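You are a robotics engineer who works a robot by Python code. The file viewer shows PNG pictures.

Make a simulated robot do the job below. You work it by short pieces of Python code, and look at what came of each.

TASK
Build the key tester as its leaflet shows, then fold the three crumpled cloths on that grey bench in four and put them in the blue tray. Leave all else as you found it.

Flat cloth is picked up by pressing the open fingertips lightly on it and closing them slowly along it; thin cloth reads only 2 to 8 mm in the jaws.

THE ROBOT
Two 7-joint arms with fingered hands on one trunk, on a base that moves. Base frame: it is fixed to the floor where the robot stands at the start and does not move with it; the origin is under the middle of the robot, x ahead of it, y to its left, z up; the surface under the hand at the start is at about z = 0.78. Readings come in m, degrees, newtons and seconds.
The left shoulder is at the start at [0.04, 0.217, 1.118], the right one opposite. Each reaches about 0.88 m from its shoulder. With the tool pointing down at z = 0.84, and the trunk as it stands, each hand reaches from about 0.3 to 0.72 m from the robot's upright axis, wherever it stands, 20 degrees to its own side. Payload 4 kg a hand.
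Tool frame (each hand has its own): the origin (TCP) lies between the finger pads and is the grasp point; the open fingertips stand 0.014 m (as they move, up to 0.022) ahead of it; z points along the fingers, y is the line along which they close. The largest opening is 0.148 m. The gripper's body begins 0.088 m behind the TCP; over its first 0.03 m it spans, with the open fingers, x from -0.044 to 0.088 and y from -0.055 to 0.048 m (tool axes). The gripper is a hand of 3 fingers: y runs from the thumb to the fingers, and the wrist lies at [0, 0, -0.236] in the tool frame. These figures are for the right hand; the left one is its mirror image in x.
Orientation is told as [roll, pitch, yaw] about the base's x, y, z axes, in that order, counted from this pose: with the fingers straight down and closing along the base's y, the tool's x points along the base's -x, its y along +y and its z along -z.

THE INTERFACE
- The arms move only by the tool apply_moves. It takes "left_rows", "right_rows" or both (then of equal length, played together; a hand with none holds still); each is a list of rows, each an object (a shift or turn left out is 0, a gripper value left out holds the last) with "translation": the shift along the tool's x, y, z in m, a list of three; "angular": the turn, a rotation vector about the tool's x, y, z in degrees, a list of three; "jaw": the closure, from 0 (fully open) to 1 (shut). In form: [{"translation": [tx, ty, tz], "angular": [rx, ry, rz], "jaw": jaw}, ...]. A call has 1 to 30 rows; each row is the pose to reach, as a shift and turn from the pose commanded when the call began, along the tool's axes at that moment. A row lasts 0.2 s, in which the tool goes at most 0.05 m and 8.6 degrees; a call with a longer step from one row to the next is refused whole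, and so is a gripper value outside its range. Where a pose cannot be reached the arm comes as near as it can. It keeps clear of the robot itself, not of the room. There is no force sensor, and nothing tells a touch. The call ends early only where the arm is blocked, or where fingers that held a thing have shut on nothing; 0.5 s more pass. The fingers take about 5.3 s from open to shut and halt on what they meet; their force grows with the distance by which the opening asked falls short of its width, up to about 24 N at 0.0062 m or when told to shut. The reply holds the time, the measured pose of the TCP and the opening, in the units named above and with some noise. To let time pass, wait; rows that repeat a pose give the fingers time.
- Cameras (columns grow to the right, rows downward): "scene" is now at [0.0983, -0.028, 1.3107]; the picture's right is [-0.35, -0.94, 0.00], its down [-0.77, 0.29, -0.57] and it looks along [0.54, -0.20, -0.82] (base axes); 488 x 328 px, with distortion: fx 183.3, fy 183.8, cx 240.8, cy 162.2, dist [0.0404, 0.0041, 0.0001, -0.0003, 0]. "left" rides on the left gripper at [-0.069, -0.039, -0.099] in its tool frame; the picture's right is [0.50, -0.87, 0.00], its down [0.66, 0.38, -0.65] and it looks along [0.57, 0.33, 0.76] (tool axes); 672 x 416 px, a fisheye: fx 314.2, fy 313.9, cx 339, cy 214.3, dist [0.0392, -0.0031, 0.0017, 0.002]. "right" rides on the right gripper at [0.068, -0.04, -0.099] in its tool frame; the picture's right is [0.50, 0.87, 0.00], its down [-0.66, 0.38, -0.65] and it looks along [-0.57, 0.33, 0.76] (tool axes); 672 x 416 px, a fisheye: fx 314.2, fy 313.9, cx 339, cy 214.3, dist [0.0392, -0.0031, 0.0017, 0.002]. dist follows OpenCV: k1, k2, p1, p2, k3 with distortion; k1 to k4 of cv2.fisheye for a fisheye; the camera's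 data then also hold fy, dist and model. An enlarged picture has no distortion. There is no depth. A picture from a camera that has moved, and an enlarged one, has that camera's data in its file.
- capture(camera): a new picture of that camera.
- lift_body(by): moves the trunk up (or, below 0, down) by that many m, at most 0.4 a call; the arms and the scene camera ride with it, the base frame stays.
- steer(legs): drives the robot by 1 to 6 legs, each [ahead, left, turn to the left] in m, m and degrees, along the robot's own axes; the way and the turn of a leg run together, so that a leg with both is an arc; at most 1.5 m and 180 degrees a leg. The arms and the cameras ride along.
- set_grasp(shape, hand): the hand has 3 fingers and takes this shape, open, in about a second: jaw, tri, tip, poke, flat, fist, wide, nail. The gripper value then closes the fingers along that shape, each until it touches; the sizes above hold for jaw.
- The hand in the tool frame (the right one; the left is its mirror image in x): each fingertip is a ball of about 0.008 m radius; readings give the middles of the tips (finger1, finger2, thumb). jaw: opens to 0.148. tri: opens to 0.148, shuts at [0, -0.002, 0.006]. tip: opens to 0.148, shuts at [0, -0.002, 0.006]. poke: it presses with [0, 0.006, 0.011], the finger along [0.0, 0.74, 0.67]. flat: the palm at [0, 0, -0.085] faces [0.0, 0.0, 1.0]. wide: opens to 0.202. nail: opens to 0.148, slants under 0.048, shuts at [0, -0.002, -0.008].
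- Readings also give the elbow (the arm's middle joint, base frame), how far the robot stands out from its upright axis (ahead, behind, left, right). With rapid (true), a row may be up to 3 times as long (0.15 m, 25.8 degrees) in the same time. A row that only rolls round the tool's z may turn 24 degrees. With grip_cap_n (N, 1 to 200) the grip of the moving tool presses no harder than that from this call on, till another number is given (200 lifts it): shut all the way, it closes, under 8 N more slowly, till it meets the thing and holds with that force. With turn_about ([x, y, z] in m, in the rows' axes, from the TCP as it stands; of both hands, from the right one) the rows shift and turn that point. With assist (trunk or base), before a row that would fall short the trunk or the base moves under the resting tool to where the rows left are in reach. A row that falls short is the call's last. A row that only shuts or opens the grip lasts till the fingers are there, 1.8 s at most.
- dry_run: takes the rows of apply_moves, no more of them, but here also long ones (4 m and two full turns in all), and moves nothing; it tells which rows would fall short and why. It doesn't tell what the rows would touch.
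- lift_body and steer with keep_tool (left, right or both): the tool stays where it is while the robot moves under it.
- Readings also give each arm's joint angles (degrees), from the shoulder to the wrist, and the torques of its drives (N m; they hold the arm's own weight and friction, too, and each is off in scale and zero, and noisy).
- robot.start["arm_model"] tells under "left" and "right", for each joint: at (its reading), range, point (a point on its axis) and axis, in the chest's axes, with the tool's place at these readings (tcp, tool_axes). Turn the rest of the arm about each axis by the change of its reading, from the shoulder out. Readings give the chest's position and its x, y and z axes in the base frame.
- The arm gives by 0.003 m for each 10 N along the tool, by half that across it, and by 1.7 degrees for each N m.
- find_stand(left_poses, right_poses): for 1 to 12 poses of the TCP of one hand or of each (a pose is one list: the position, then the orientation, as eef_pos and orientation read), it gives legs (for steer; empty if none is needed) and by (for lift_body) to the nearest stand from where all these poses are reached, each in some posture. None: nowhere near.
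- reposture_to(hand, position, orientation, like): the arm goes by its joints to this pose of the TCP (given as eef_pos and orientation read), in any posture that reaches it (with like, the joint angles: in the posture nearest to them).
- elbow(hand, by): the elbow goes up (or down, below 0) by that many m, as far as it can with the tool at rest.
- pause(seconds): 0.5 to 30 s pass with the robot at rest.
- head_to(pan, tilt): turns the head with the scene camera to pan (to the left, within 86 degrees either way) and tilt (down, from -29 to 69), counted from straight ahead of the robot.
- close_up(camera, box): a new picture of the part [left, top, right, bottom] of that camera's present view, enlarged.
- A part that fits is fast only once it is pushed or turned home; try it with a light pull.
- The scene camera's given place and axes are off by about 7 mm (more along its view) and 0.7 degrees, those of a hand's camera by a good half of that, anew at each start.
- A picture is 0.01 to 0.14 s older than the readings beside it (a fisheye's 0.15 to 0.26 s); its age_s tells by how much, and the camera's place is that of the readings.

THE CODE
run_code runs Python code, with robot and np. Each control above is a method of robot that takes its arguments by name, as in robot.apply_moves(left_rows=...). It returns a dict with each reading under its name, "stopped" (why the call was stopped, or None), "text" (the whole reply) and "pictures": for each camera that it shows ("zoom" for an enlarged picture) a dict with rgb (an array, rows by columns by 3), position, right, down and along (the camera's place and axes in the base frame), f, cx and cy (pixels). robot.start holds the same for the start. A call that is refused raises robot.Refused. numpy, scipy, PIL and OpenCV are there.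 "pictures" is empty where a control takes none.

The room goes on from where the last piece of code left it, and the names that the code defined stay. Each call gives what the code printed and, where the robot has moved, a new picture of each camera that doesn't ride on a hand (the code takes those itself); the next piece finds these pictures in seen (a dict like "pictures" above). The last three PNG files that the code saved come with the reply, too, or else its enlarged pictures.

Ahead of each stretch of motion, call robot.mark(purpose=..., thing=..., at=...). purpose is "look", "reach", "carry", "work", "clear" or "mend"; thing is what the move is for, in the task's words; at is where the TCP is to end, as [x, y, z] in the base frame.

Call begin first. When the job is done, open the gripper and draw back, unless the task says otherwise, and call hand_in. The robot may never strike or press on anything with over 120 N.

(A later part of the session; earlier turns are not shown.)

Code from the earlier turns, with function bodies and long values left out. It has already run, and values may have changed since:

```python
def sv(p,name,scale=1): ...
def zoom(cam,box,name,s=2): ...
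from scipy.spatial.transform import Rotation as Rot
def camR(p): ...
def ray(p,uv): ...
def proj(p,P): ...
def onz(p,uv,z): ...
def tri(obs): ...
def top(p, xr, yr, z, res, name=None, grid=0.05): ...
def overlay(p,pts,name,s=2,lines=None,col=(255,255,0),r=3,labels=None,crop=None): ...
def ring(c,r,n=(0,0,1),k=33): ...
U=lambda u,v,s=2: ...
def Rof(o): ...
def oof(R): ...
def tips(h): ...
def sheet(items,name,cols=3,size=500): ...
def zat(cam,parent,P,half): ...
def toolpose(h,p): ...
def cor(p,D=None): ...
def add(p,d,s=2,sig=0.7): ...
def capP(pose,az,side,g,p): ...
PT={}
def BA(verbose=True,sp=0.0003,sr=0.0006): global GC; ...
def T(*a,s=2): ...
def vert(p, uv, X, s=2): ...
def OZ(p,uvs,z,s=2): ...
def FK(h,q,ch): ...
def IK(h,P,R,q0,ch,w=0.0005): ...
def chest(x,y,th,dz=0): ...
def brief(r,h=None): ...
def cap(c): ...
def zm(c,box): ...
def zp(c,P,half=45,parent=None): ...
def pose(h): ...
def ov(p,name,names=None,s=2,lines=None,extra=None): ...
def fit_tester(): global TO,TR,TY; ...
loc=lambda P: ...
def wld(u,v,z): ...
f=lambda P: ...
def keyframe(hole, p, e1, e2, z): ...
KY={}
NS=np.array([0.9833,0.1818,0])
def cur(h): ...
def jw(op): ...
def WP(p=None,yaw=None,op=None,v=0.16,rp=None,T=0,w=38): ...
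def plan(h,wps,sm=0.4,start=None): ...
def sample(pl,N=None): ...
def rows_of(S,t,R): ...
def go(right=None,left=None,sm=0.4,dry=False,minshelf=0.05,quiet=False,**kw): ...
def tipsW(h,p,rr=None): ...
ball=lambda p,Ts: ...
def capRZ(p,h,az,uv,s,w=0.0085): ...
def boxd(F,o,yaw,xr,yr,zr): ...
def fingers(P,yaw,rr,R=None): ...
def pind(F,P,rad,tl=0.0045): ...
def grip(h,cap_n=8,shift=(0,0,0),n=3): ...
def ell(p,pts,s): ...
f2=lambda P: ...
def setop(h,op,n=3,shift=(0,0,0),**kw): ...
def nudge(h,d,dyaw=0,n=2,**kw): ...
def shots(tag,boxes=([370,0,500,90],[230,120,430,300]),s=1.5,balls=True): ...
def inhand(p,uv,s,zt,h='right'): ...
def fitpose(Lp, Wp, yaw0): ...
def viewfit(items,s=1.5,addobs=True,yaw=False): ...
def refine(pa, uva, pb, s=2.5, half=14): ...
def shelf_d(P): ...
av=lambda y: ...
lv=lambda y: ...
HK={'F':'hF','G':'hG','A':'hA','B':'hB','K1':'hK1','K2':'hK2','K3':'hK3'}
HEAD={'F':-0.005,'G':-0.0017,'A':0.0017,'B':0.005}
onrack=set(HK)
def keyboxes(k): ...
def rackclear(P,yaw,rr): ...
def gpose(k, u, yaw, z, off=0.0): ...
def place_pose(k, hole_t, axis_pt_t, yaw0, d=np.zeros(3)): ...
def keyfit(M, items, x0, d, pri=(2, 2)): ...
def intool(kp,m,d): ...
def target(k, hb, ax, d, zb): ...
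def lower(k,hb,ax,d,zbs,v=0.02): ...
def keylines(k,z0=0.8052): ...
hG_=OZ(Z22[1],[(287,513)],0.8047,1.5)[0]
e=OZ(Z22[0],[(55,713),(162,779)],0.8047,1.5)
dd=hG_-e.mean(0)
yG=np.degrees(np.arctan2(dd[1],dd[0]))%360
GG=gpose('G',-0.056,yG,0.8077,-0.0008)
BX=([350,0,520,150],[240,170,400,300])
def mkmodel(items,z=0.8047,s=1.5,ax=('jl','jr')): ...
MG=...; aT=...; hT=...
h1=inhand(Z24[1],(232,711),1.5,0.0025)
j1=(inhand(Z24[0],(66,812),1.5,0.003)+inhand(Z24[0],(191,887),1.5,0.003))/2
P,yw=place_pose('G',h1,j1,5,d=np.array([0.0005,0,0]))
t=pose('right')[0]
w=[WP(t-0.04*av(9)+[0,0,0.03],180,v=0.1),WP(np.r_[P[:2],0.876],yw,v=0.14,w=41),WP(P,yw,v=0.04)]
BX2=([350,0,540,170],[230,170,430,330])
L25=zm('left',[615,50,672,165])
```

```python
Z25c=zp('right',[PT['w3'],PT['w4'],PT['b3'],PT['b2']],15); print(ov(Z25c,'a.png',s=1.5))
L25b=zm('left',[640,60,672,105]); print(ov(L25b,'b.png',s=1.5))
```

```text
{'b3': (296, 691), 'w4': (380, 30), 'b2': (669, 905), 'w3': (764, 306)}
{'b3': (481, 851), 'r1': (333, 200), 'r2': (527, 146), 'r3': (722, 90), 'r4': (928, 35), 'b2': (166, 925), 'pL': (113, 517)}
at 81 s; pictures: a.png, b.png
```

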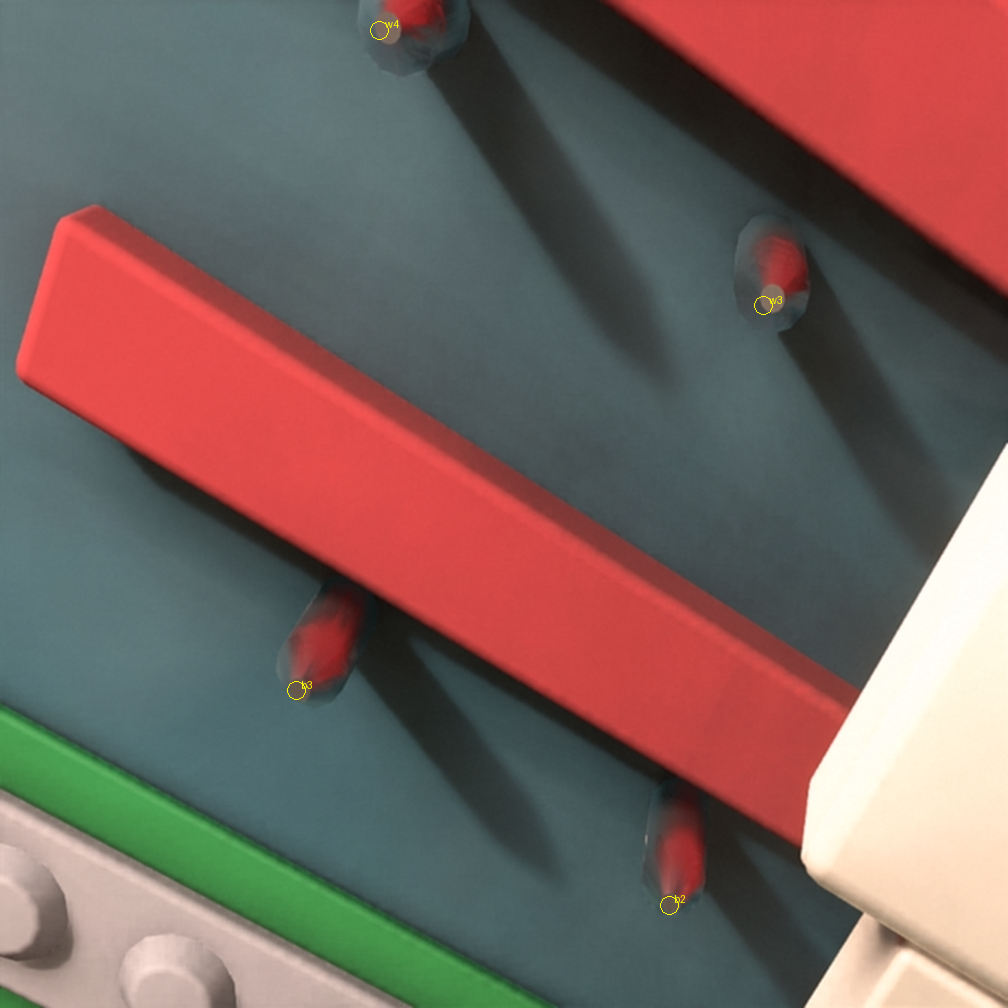

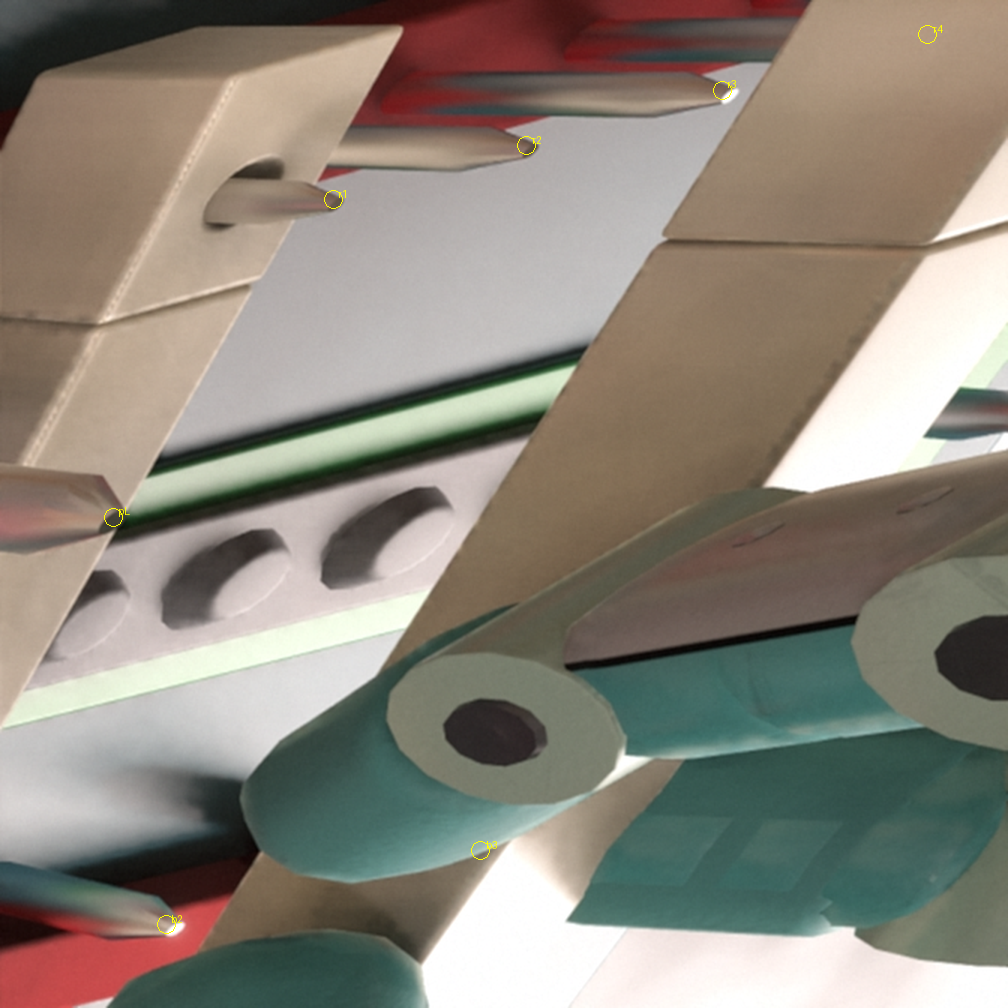

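```python
d=viewfit([(Z25c,dict(w4=(388,30),w3=(772,298))),(Z25[1],dict(r4=(171,392),pL=(707,597)))])
itR=[(Z25[0],1.5,1.2,dict(lab=(357,387),jl=(55,751),jr=(165,820),hr=(199,826),fr=(612,288),fl=(371,73))),(Z25[1],1.5,1.2,dict(hole=(245,585),rl=(161,612),rr=(262,654),sl=(225,515),sr=(329,559)))]
x,kp=keyfit(MG,itR,[0,0.0134,0.8488,0,0,0],d)
x,kp=keyfit(MG,itR+[(L25,1.5,0.8,dict(hole=(868,671)))],[0,0.0134,0.8488,0,0,0],d)
print('hole bottom',kp([0,0,-0.016])*1e3,'slot',kp([-0.107,HEAD['G'],-0.016])*1e3,loc(PT['r3'])*1e3,loc(PT['w2'])*1e3)
hb=intool(kp,[0,0,-0.016],d); axp=intool(kp,[-0.107,0,-0.016],d)
lower('G',hb,axp,d,[0.8285])
```

```text
view offset mm [-0.29  0.12 -0.09] rms mm 0.18
hole uvz mm [  0.2  12.6 849.2] rpy [1.72 0.02 0.22] sd [0.06 0.09 0.14] [0.91 0.18 0.07] maxres 1.9
hole uvz mm [  0.2  12.6 849.2] rpy [1.72 0.01 0.22] sd [0.06 0.09 0.13] [0.91 0.17 0.07] maxres 2.0
hole bottom [  0.2402  13.0809 833.1583] slot [-106.7525   10.9708  833.1306] [  0.0578  13.3649 826.8848] [-106.8088   11.8537  815.1594]
t=81.8 stopped=None
 right [0.4315, -0.0047, 0.8471] [-0.2, 0.1, 4.7] open 0.0146 q [73.3, 37.5, -74.9, 122.9, -143.5, 126.4, 143.0]
right joints allow a turn about the tool's z of: [40.0, -340.0]
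right err mm [-0.2  0.5  0.2] deg [ 0.01  0.04 -0.26] tips [[0.0108, 0.0081, 0.0048], [-0.0108, 0.0081, 0.0053], [-0.0004, -0.0153, 0.0066]]
  hole bottom now [ -0.2   0.2 828.7] axis pt [-107.2    0.7  828.8]
at 82 s; pictures: scene
```

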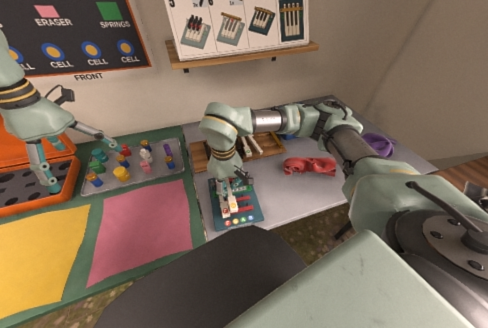

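```python
axp2=intool(lambda m:loc(pose('right')[0]+pose('right')[1]@axp-d)+[0,0.0003,0],[0,0,0],d)
lower('G',hb,axp2,d,[0.8228,0.8115])
robot.pause(seconds=0.5)
R26=shots('Z26',boxes=BX2,balls=False)
L26=zm('left',[600,55,672,170]); ov(L26,'c.png',s=1.5,lines=keylines('F'))
```

```text
t=82.7 stopped=None
 right [0.4315, -0.0058, 0.8413] [-0.2, 0.2, 5.2] open 0.0146 q [72.6, 37.7, -75.3, 122.9, -143.9, 125.7, 142.6]
right joints allow a turn about the tool's z of: [40.0, -340.0]
right err mm [-0.4 -0.4  0.1] deg [0.02 0.02 0.07] tips [[0.0108, 0.0081, 0.0048], [-0.0108, 0.0081, 0.0053], [-0.0004, -0.0153, 0.0066]]
  hole bottom now [ -0.4  -0.3 822.8] axis pt [-107.4   -0.4  823. ]
t=83.9 stopped=None
 right [0.4315, -0.0053, 0.8294] [-0.3, 0.2, 5.2] open 0.0146 q [71.2, 37.6, -75.8, 122.4, -144.9, 124.5, 142.7]
right joints allow a turn about the tool's z of: [40.0, -340.0]
right err mm [-0.4 -0.1 -0.7] deg [-0.04  0.07  0.07] tips [[0.0108, 0.0081, 0.0048], [-0.0108, 0.0081, 0.0053], [-0.0004, -0.0153, 0.0066]]
  hole bottom now [ -0.4   0.  810.8] axis pt [-107.4   -0.1  811. ]
at 84 s; pictures: scene, a.png, b.png, c.png
```

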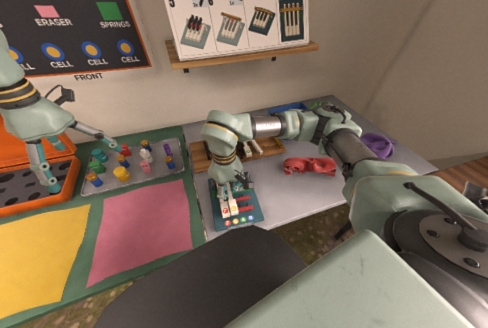

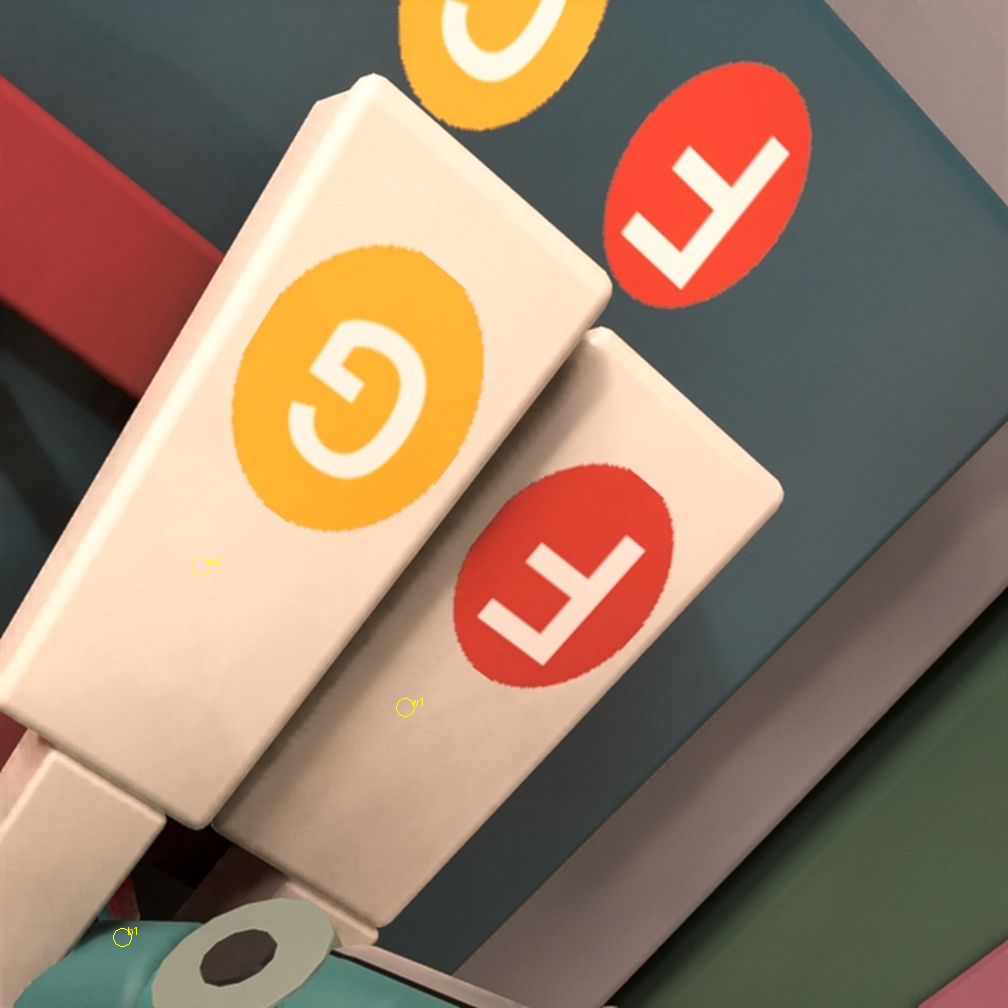

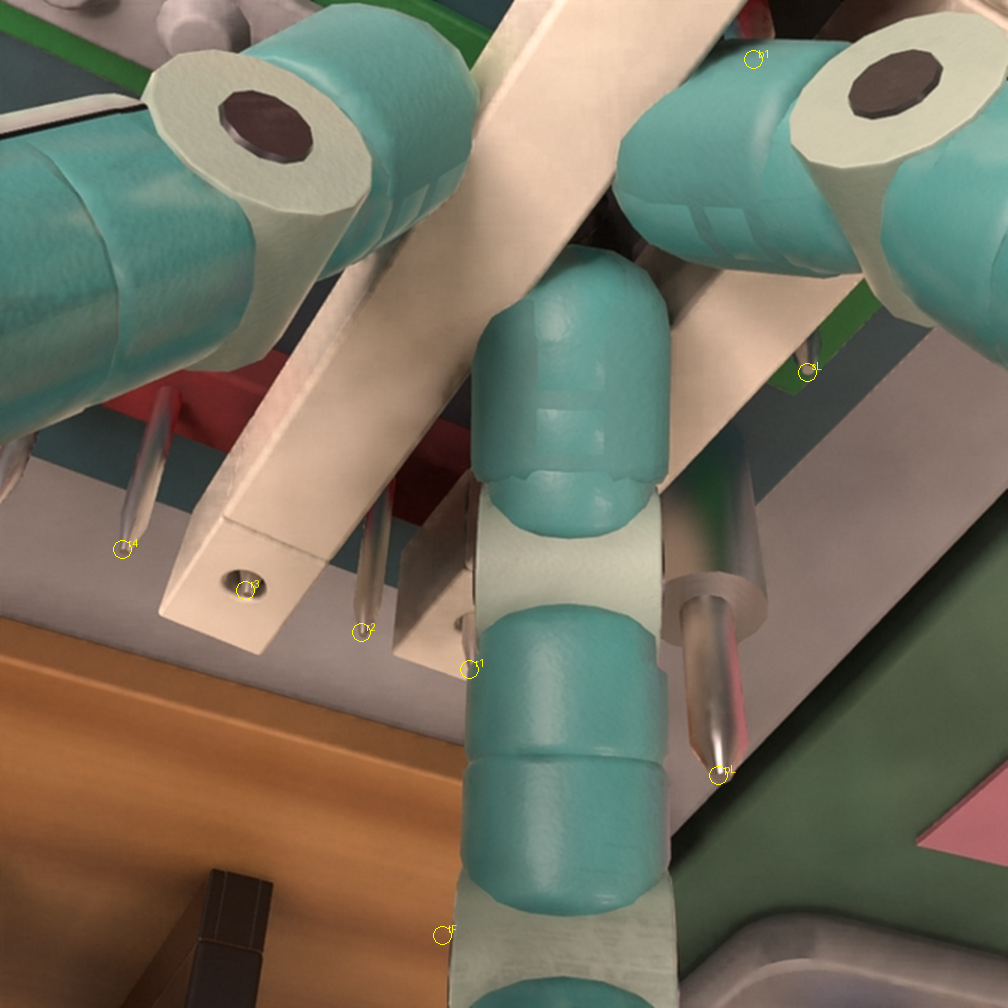

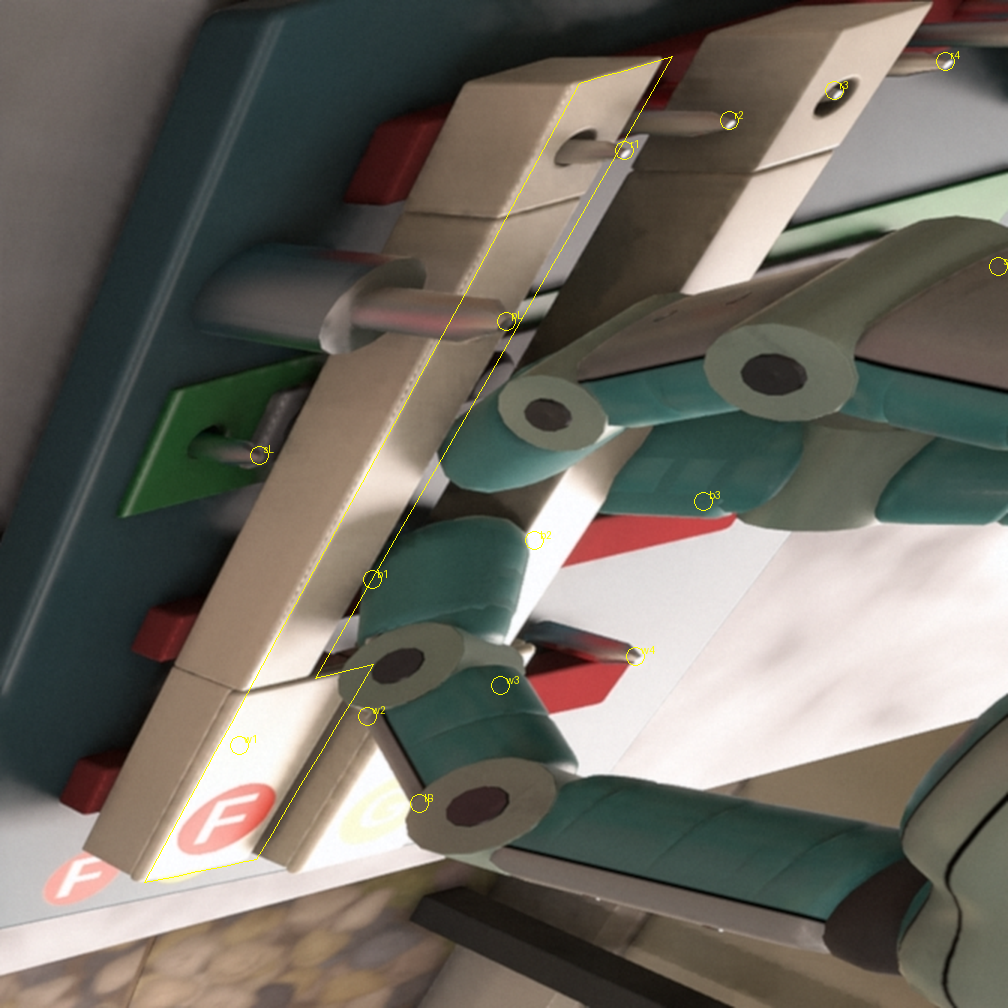

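```python
t=pose('right')[0]
onrack.discard('G')
for u in(-0.05,-0.058):
  for z,off in((0.812,-0.001),(0.81,-0.003),(0.8075,-0.005),(0.8075,-0.003),(0.8075,0)): print(u,z,off,rackclear(gpose('A',u,KY['A'],z,off),KY['A'],0.0195))
robot.mark(purpose='clear',thing='key G',at=(t+[0,0,0.04]).tolist())
go(right=[WP(op=0.0225),WP(T=0.4),WP(t+[0,0,0.038],v=0.07)],sm=0.2)
L27=zm('left',[600,55,672,170]); ov(L27,'a.png',s=1.5,lines=keylines('F')+keylines('G'))
```

```text
-0.05 0.812 -0.001 {'B': [36.8, 31.1, 3.0], 'A': [-1.2, -1.2, 1.9], 'K3': [-1.1, 9.5, 35.7]}
-0.05 0.81 -0.003 {'B': [34.8, 29.1, 0.3], 'A': [-3.3, -3.3, 3.9], 'K3': [-0.2, 11.0, 37.7]}
-0.05 0.8075 -0.005 {'B': [32.9, 27.1, -2.7], 'A': [-5.3, -5.3, 5.9], 'K3': [1.3, 12.4, 39.7]}
-0.05 0.8075 -0.003 {'B': [34.8, 29.1, -0.9], 'A': [-3.3, -3.3, 3.9], 'K3': [-0.7, 10.9, 37.7]}
-0.05 0.8075 0 {'B': [37.8, 32.0, 1.6], 'A': [-0.3, -0.3, 0.9], 'K3': [-3.7, 8.6, 34.7]}
-0.058 0.812 -0.001 {'B': [38.2, 32.4, 4.2], 'A': [-1.2, -1.2, 1.9], 'K3': [-1.0, 5.0, 35.8]}
-0.058 0.81 -0.003 {'B': [36.2, 30.4, 1.5], 'A': [-3.3, -3.3, 3.9], 'K3': [-0.1, 6.7, 37.8]}
-0.058 0.8075 -0.005 {'B': [34.2, 28.5, -1.5], 'A': [-5.3, -5.3, 5.9], 'K3': [1.4, 8.2, 39.8]}
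-0.058 0.8075 -0.003 {'B': [36.2, 30.4, 0.3], 'A': [-3.3, -3.3, 3.9], 'K3': [-0.6, 6.4, 37.8]}
-0.058 0.8075 0 {'B': [39.2, 33.4, 2.8], 'A': [-0.3, -0.3, 0.9], 'K3': [-3.6, 3.7, 34.8]}
right rows 8 shelf 0.26
t=86.9 stopped=None
 right [0.4322, -0.0054, 0.8675] [-0.2, 0.2, 5.3] open 0.0231 q [75.8, 37.5, -74.0, 123.1, -141.5, 128.1, 141.9]
right joints allow a turn about the tool's z of: [50.0, -340.0]
right err mm [0.8 0.1 0. ] deg [ 0.02 -0.02  0.01] tips [[0.0164, 0.0111, 0.0057], [-0.0163, 0.0108, 0.0061], [0.0005, -0.0189, 0.0056]]
at 87 s; pictures: scene, a.png
```

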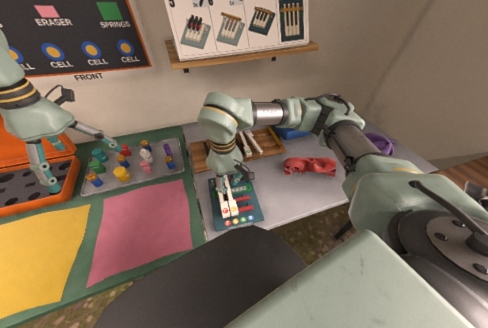

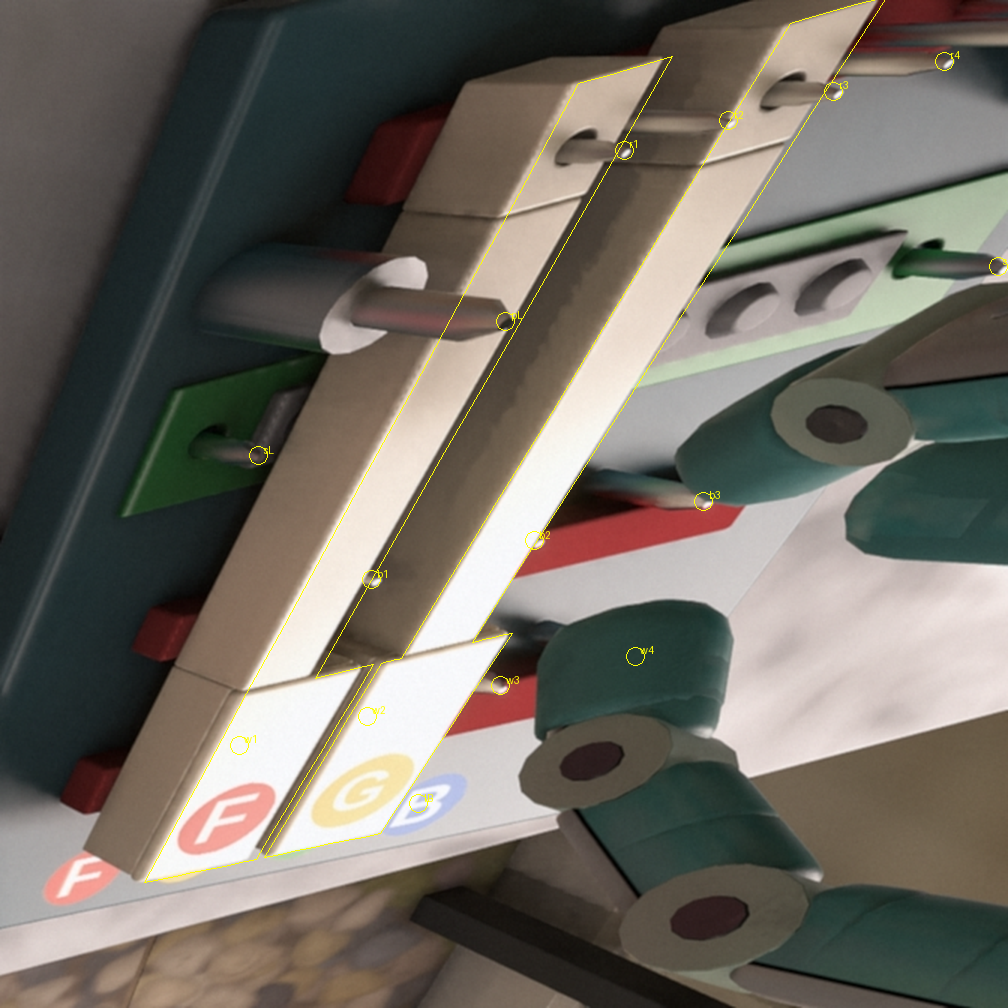

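```python
yA=KY['A']; GA=gpose('A',-0.057,yA,0.8075,-0.002); print(GA@NS)
robot.mark(purpose='reach',thing='key A',at=GA.tolist())
go(right=[WP(GA-0.045*av(9)+[0,0,0.058],yA,0.023,v=0.16),WP(gpose('A',-0.057,yA,0.830,-0.0007),v=0.06)],minshelf=0.048)
robot.pause(seconds=0.5)
R28=shots('Z28',boxes=BX,balls=False)
for z in Z28: print(ov(z,'/tmp/w/x.jpg',s=1.5))
```

```text
0.6508262278222641
right rows 14 shelf 0.047
Traceback (most recent call last):
  File "code63", line 4, in <module>
    go(right=[WP(GA-0.045*av(9)+[0,0,0.058],yA,0.023,v=0.16),WP(gpose('A',-0.057,yA,0.830,-0.0007),v=0.06)],minshelf=0.048)
    ~~^^^^^^^^^^^^^^^^^^^^^^^^^^^^^^^^^^^^^^^^^^^^^^^^^^^^^^^^^^^^^^^^^^^^^^^^^^^^^^^^^^^^^^^^^^^^^^^^^^^^^^^^^^^^^^^^^^^^^
  File "code20", line 35, in go
    assert d>=minshelf
           ^^^^^^^^^^^
AssertionError
at 87 s; pictures: none, as the robot has not moved
```

```python
go(right=[WP(GA-0.05*av(9)+[0,0,0.058],yA,0.023,v=0.16),WP(gpose('A',-0.063,yA,0.829,-0.0007),v=0.06)])
robot.pause(seconds=0.5)
R28=shots('Z28',boxes=BX,balls=False)
for z in Z28: print(ov(z,'/tmp/w/x.jpg',s=1.5))
```

```text
right rows 14 shelf 0.052
t=90.0 stopped=None
 right [0.6739, -0.0987, 0.8287] [-0.2, 0.2, 5.8] open 0.0231 q [79.5, 39.0, -79.0, 68.3, -135.4, 111.0, 96.2]
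right joints allow a turn about the tool's z of: [90.0, -270.0]
right err mm [-0.1 -0.4 -0.3] deg [-0.24  0.1  -0.16] tips [[0.0164, 0.0111, 0.0057], [-0.0163, 0.0108, 0.0061], [0.0005, -0.0189, 0.0056]]
{'hG': (896, 870), 'hK3': (712, 595), 'tA': (314, 479)}
{'hA': (256, 575), 'tG': (948, 817)}
at 90 s; pictures: scene, a.png, b.png
```

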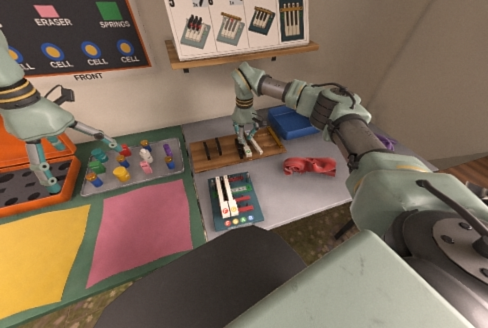

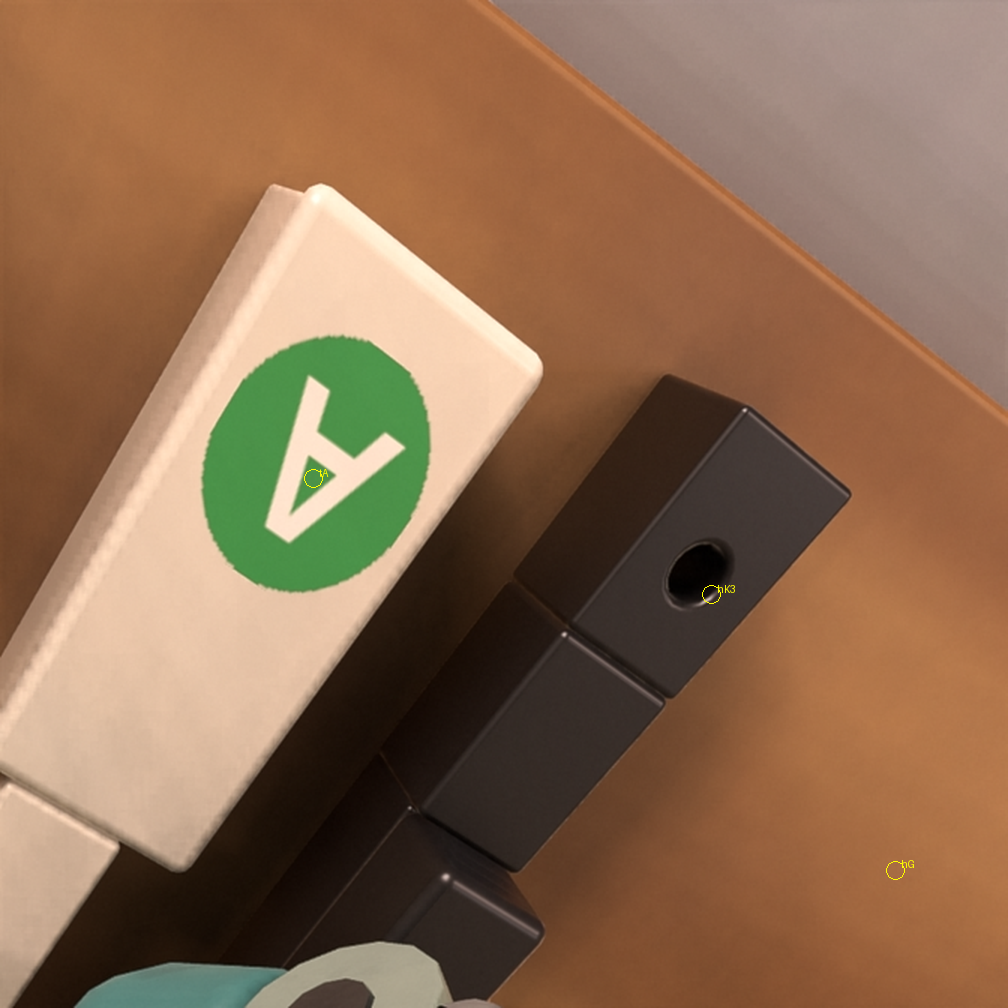

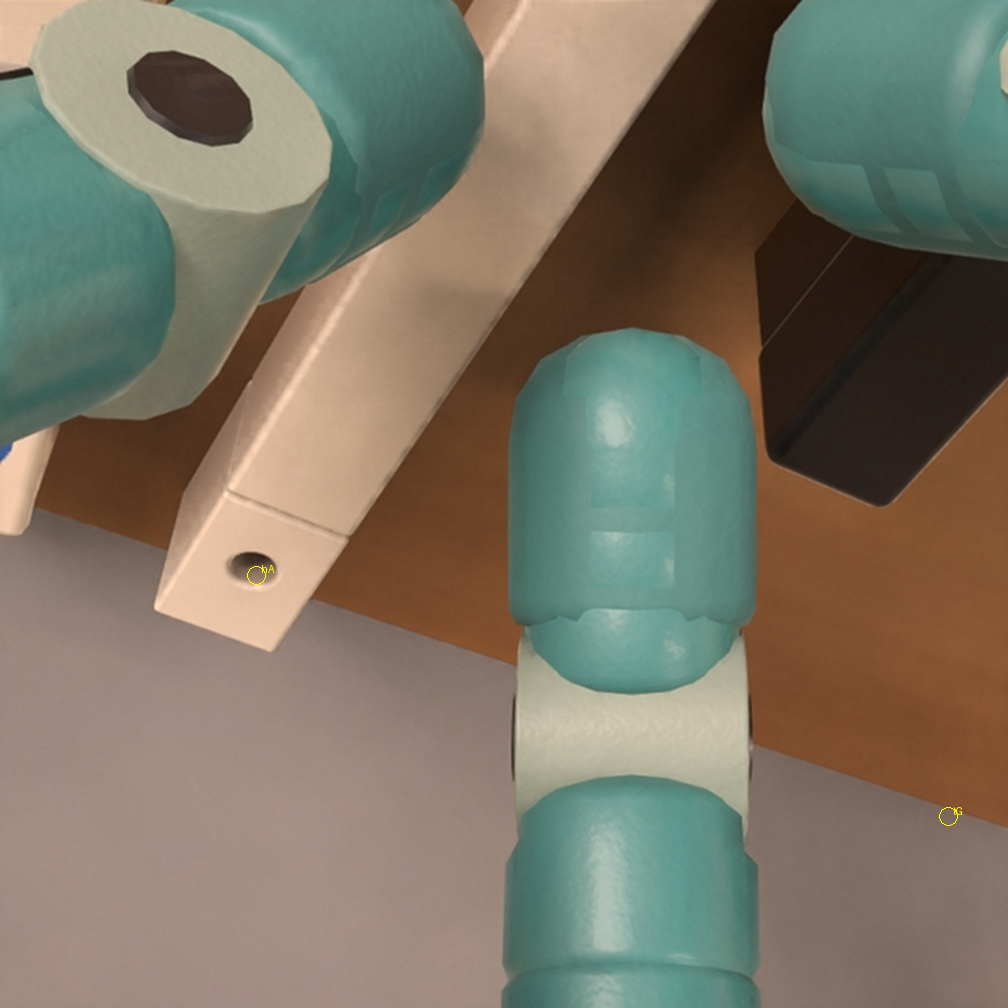

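```python
def reaim(k,ph,uh,pe,ue,z=0.8047,ze=None):
    h_=OZ(ph,[uh],z,1.5)[0]; e=OZ(pe,ue,ze or z,1.5); dd=h_-e.mean(0); y=np.degrees(np.arctan2(dd[1],dd[0])); y+=360*np.round((KY[k]-y)/360)
    print(k,'moved',np.round((h_-PT[HK[k]])*1e3,1),'yaw',round(KY[k],2),'->',round(y,2),'w',round(np.linalg.norm(e[0]-e[1])*1e3,1)); KY[k]=y; PT[HK[k]]=h_
reaim('A',Z28[1],(253,571),Z28[0],[(9,784),(119,847)])
PT['hK3']=OZ(Z28[0],[(698,574)],0.8047,1.5)[0]
e=OZ(Z28[1],[(768,458),(880,506)],0.815,1.5); dd=PT['hK3']-e.mean(0); KY['K3']=np.degrees(np.arctan2(dd[1],dd[0]))%360; print(PT['hK3'],KY['K3'])
yA=KY['A']; print(rackclear(gpose('A',-0.057,yA,0.8075,-0.0025),yA,0.0195))
go(right=[WP(gpose('A',-0.057,yA,0.818,-0.0006),yA,v=0.04),WP(gpose('A',-0.057,yA,0.8115,-0.0012),v=0.02),WP(gpose('A',-0.057,yA,0.8075,-0.0028),v=0.015)],sm=0.2)
r=setop('right',0.012,n=4,grip_cap_n=4)
R29=shots('Z29',boxes=BX,balls=False)
```

```text
A moved [-0.3 -0.5  0. ] yaw 5.92 -> 5.99 w 11.5
[ 0.6029 -0.0773  0.8047] 186.12608415926184
{'B': [36.0, 30.3, 0.1], 'A': [-2.8, -2.8, 3.4], 'K3': [-2.4, 5.7, 36.4]}
right rows 6 shelf 0.054
t=91.9 stopped=None
 right [0.6799, -0.0999, 0.8076] [0.2, 0.1, 6.2] open 0.0231 q [77.3, 38.1, -78.3, 65.2, -135.0, 108.0, 95.0]
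right joints allow a turn about the tool's z of: [90.0, -270.0]
right err mm [0.  0.4 0.1] deg [0.22 0.08 0.25] tips [[0.0164, 0.0111, 0.0057], [-0.0163, 0.0108, 0.0061], [0.0005, -0.0189, 0.0056]]
t=93.3 stopped=None
 right [0.6798, -0.1, 0.8075] [0.2, 0.1, 6.2] open 0.0167 q [77.3, 38.1, -78.3, 65.2, -135.0, 108.0, 95.0]
right joints allow a turn about the tool's z of: [90.0, -270.0]
tips [[0.011, 0.0075, 0.0043], [-0.0113, 0.0082, 0.0045], [-0.0003, -0.017, 0.0063]] tq [18.24, 2.4, 5.9, 2.16, -0.09, 0.04, -0.06] pose [ 0.68   -0.1004  0.8075]
at 93 s; pictures: scene, a.png, b.png
```

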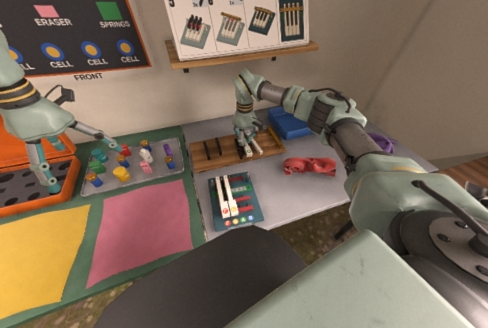

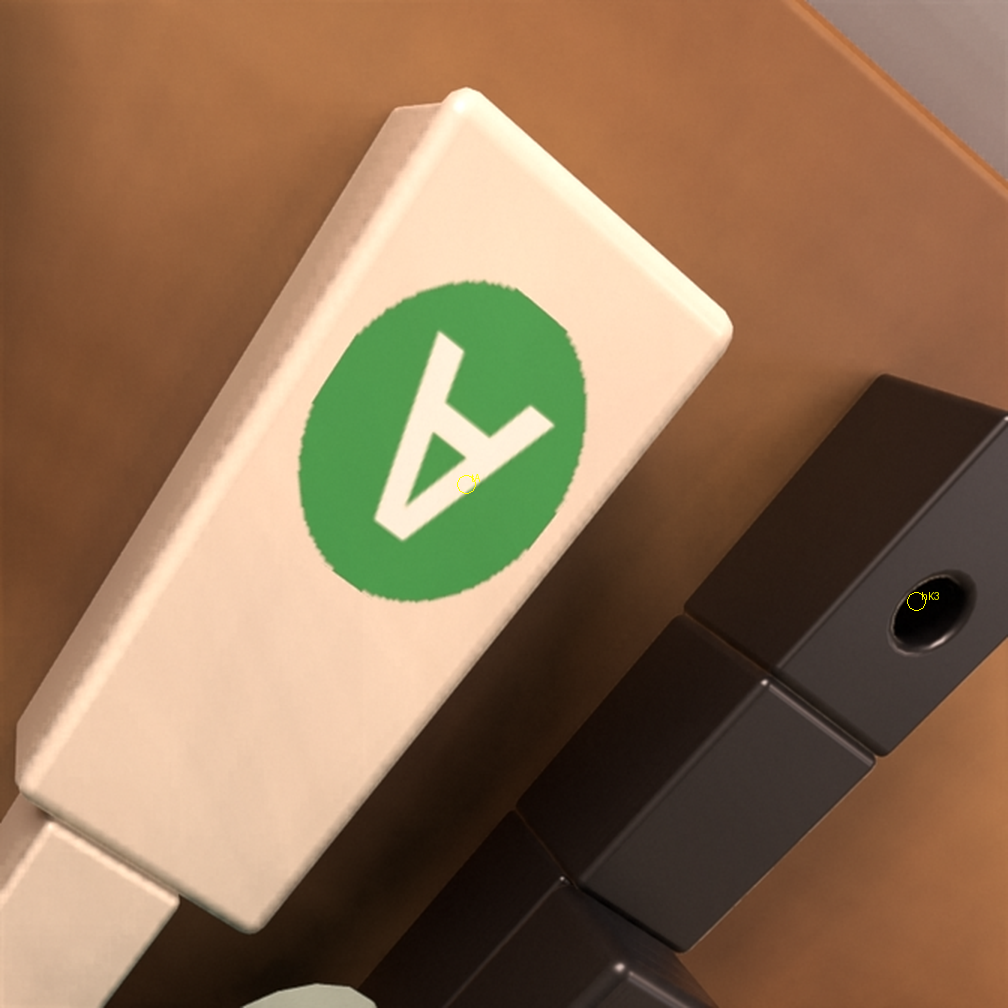

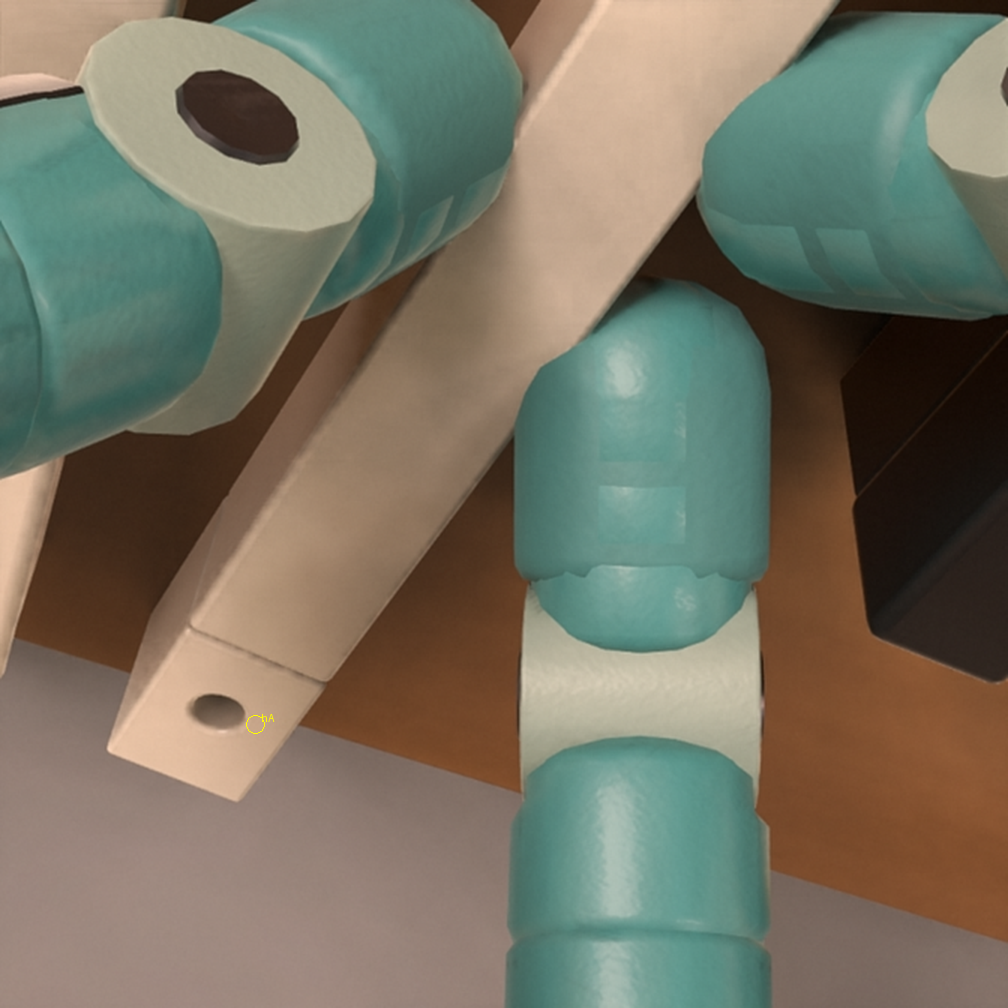

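```python
MA,hT,aT=mkmodel([(Z29[0],dict(lab=(443,441),jl=(52,823),jr=(180,900),hr=(252,932),fr=(734,327),fl=(466,88))),(Z29[1],dict(hole=(217,714),rl=(108,749),rr=(237,802),sl=(189,627),sr=(326,682)))]); print(hT,aT)
def carry(k,hT,aT,yaw0,back,d0=np.zeros(3),yaw_mid=None,zc=0.876):
    P,yw=place_pose(k,hT,aT,yaw0,d=d0); P[2]=0.8275+0.016+0.0045+hT[2]; t=pose('right')[0]
    robot.mark(purpose='carry',thing=('black key' if k[0]=='K' else 'key '+k),at=(P-[0,0,0.021]).tolist())
    go(right=[WP(t+[0,0,0.014],v=0.04),WP(t-0.022*back+[0,0,0.034],v=0.08),WP(np.r_[(t-0.06*back)[:2],zc-0.004],yaw_mid,v=0.12),WP(np.r_[P[:2],zc],yw,v=0.14,w=41),WP(P,yw,v=0.04)])
    robot.pause(seconds=0.5)
carry('A',hT,aT,5,av(6))
R30=shots('Z30',boxes=BX2+([200,0,380,140],),balls=False)
for z in Z30: print(ov(z,'/tmp/w/x.jpg',s=1.5))
L30=zm('left',[615,50,672,165])
```

```text
{'lab': [-122.7, 1.5, 0.0], 'jl': [-90.1, -5.9, 0.0], 'jr': [-90.0, 5.9, 0.0], 'hr': [-90.7, 12.3, 0.0], 'fr': [-135.8, 12.2, 0.0], 'fl': [-135.7, -9.2, 0.0], 'hole': [0.0, 0.0, 0.0], 'rl': [8.8, -6.0, 0.0], 'rr': [10.2, 6.1, 0.0], 'sl': [-8.8, -6.0, 0.0], 'sr': [-8.1, 6.0, 0.0]}
[-0.0573 -0.0053  0.0027] [ 0.0328 -0.0043  0.0028]
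right rows 19 shelf 0.055
t=97.6 stopped=None
 right [0.4325, -0.0304, 0.8508] [0.2, -0.1, 5.2] open 0.0163 q [73.5, 42.1, -74.6, 125.7, -141.7, 124.8, 141.8]
right joints allow a turn about the tool's z of: [50.0, -340.0]
right err mm [-0.6  0.7  0.1] deg [ 0.18 -0.12 -0.24] tips [[0.0095, 0.0081, 0.0045], [-0.0114, 0.0075, 0.0058], [-0.0003, -0.017, 0.0063]]
{'b1': (260, 940), 'b2': (83, 840), 'w1': (508, 753), 'w2': (349, 643), 'w3': (170, 522)}
{'r1': (644, 589), 'r2': (554, 556), 'r3': (459, 518), 'r4': (360, 482), 'r5': (256, 443), 'r6': (145, 400), 'r7': (28, 356), 'sL': (940, 330), 'tF': (565, 851), 'b1': (922, 63), 'pL': (870, 673)}
{'b3': (699, 783), 'sR': (306, 873), 'w4': (800, 370), 'b2': (938, 919)}
at 98 s; pictures: scene, a.png, b.png, c.png
```

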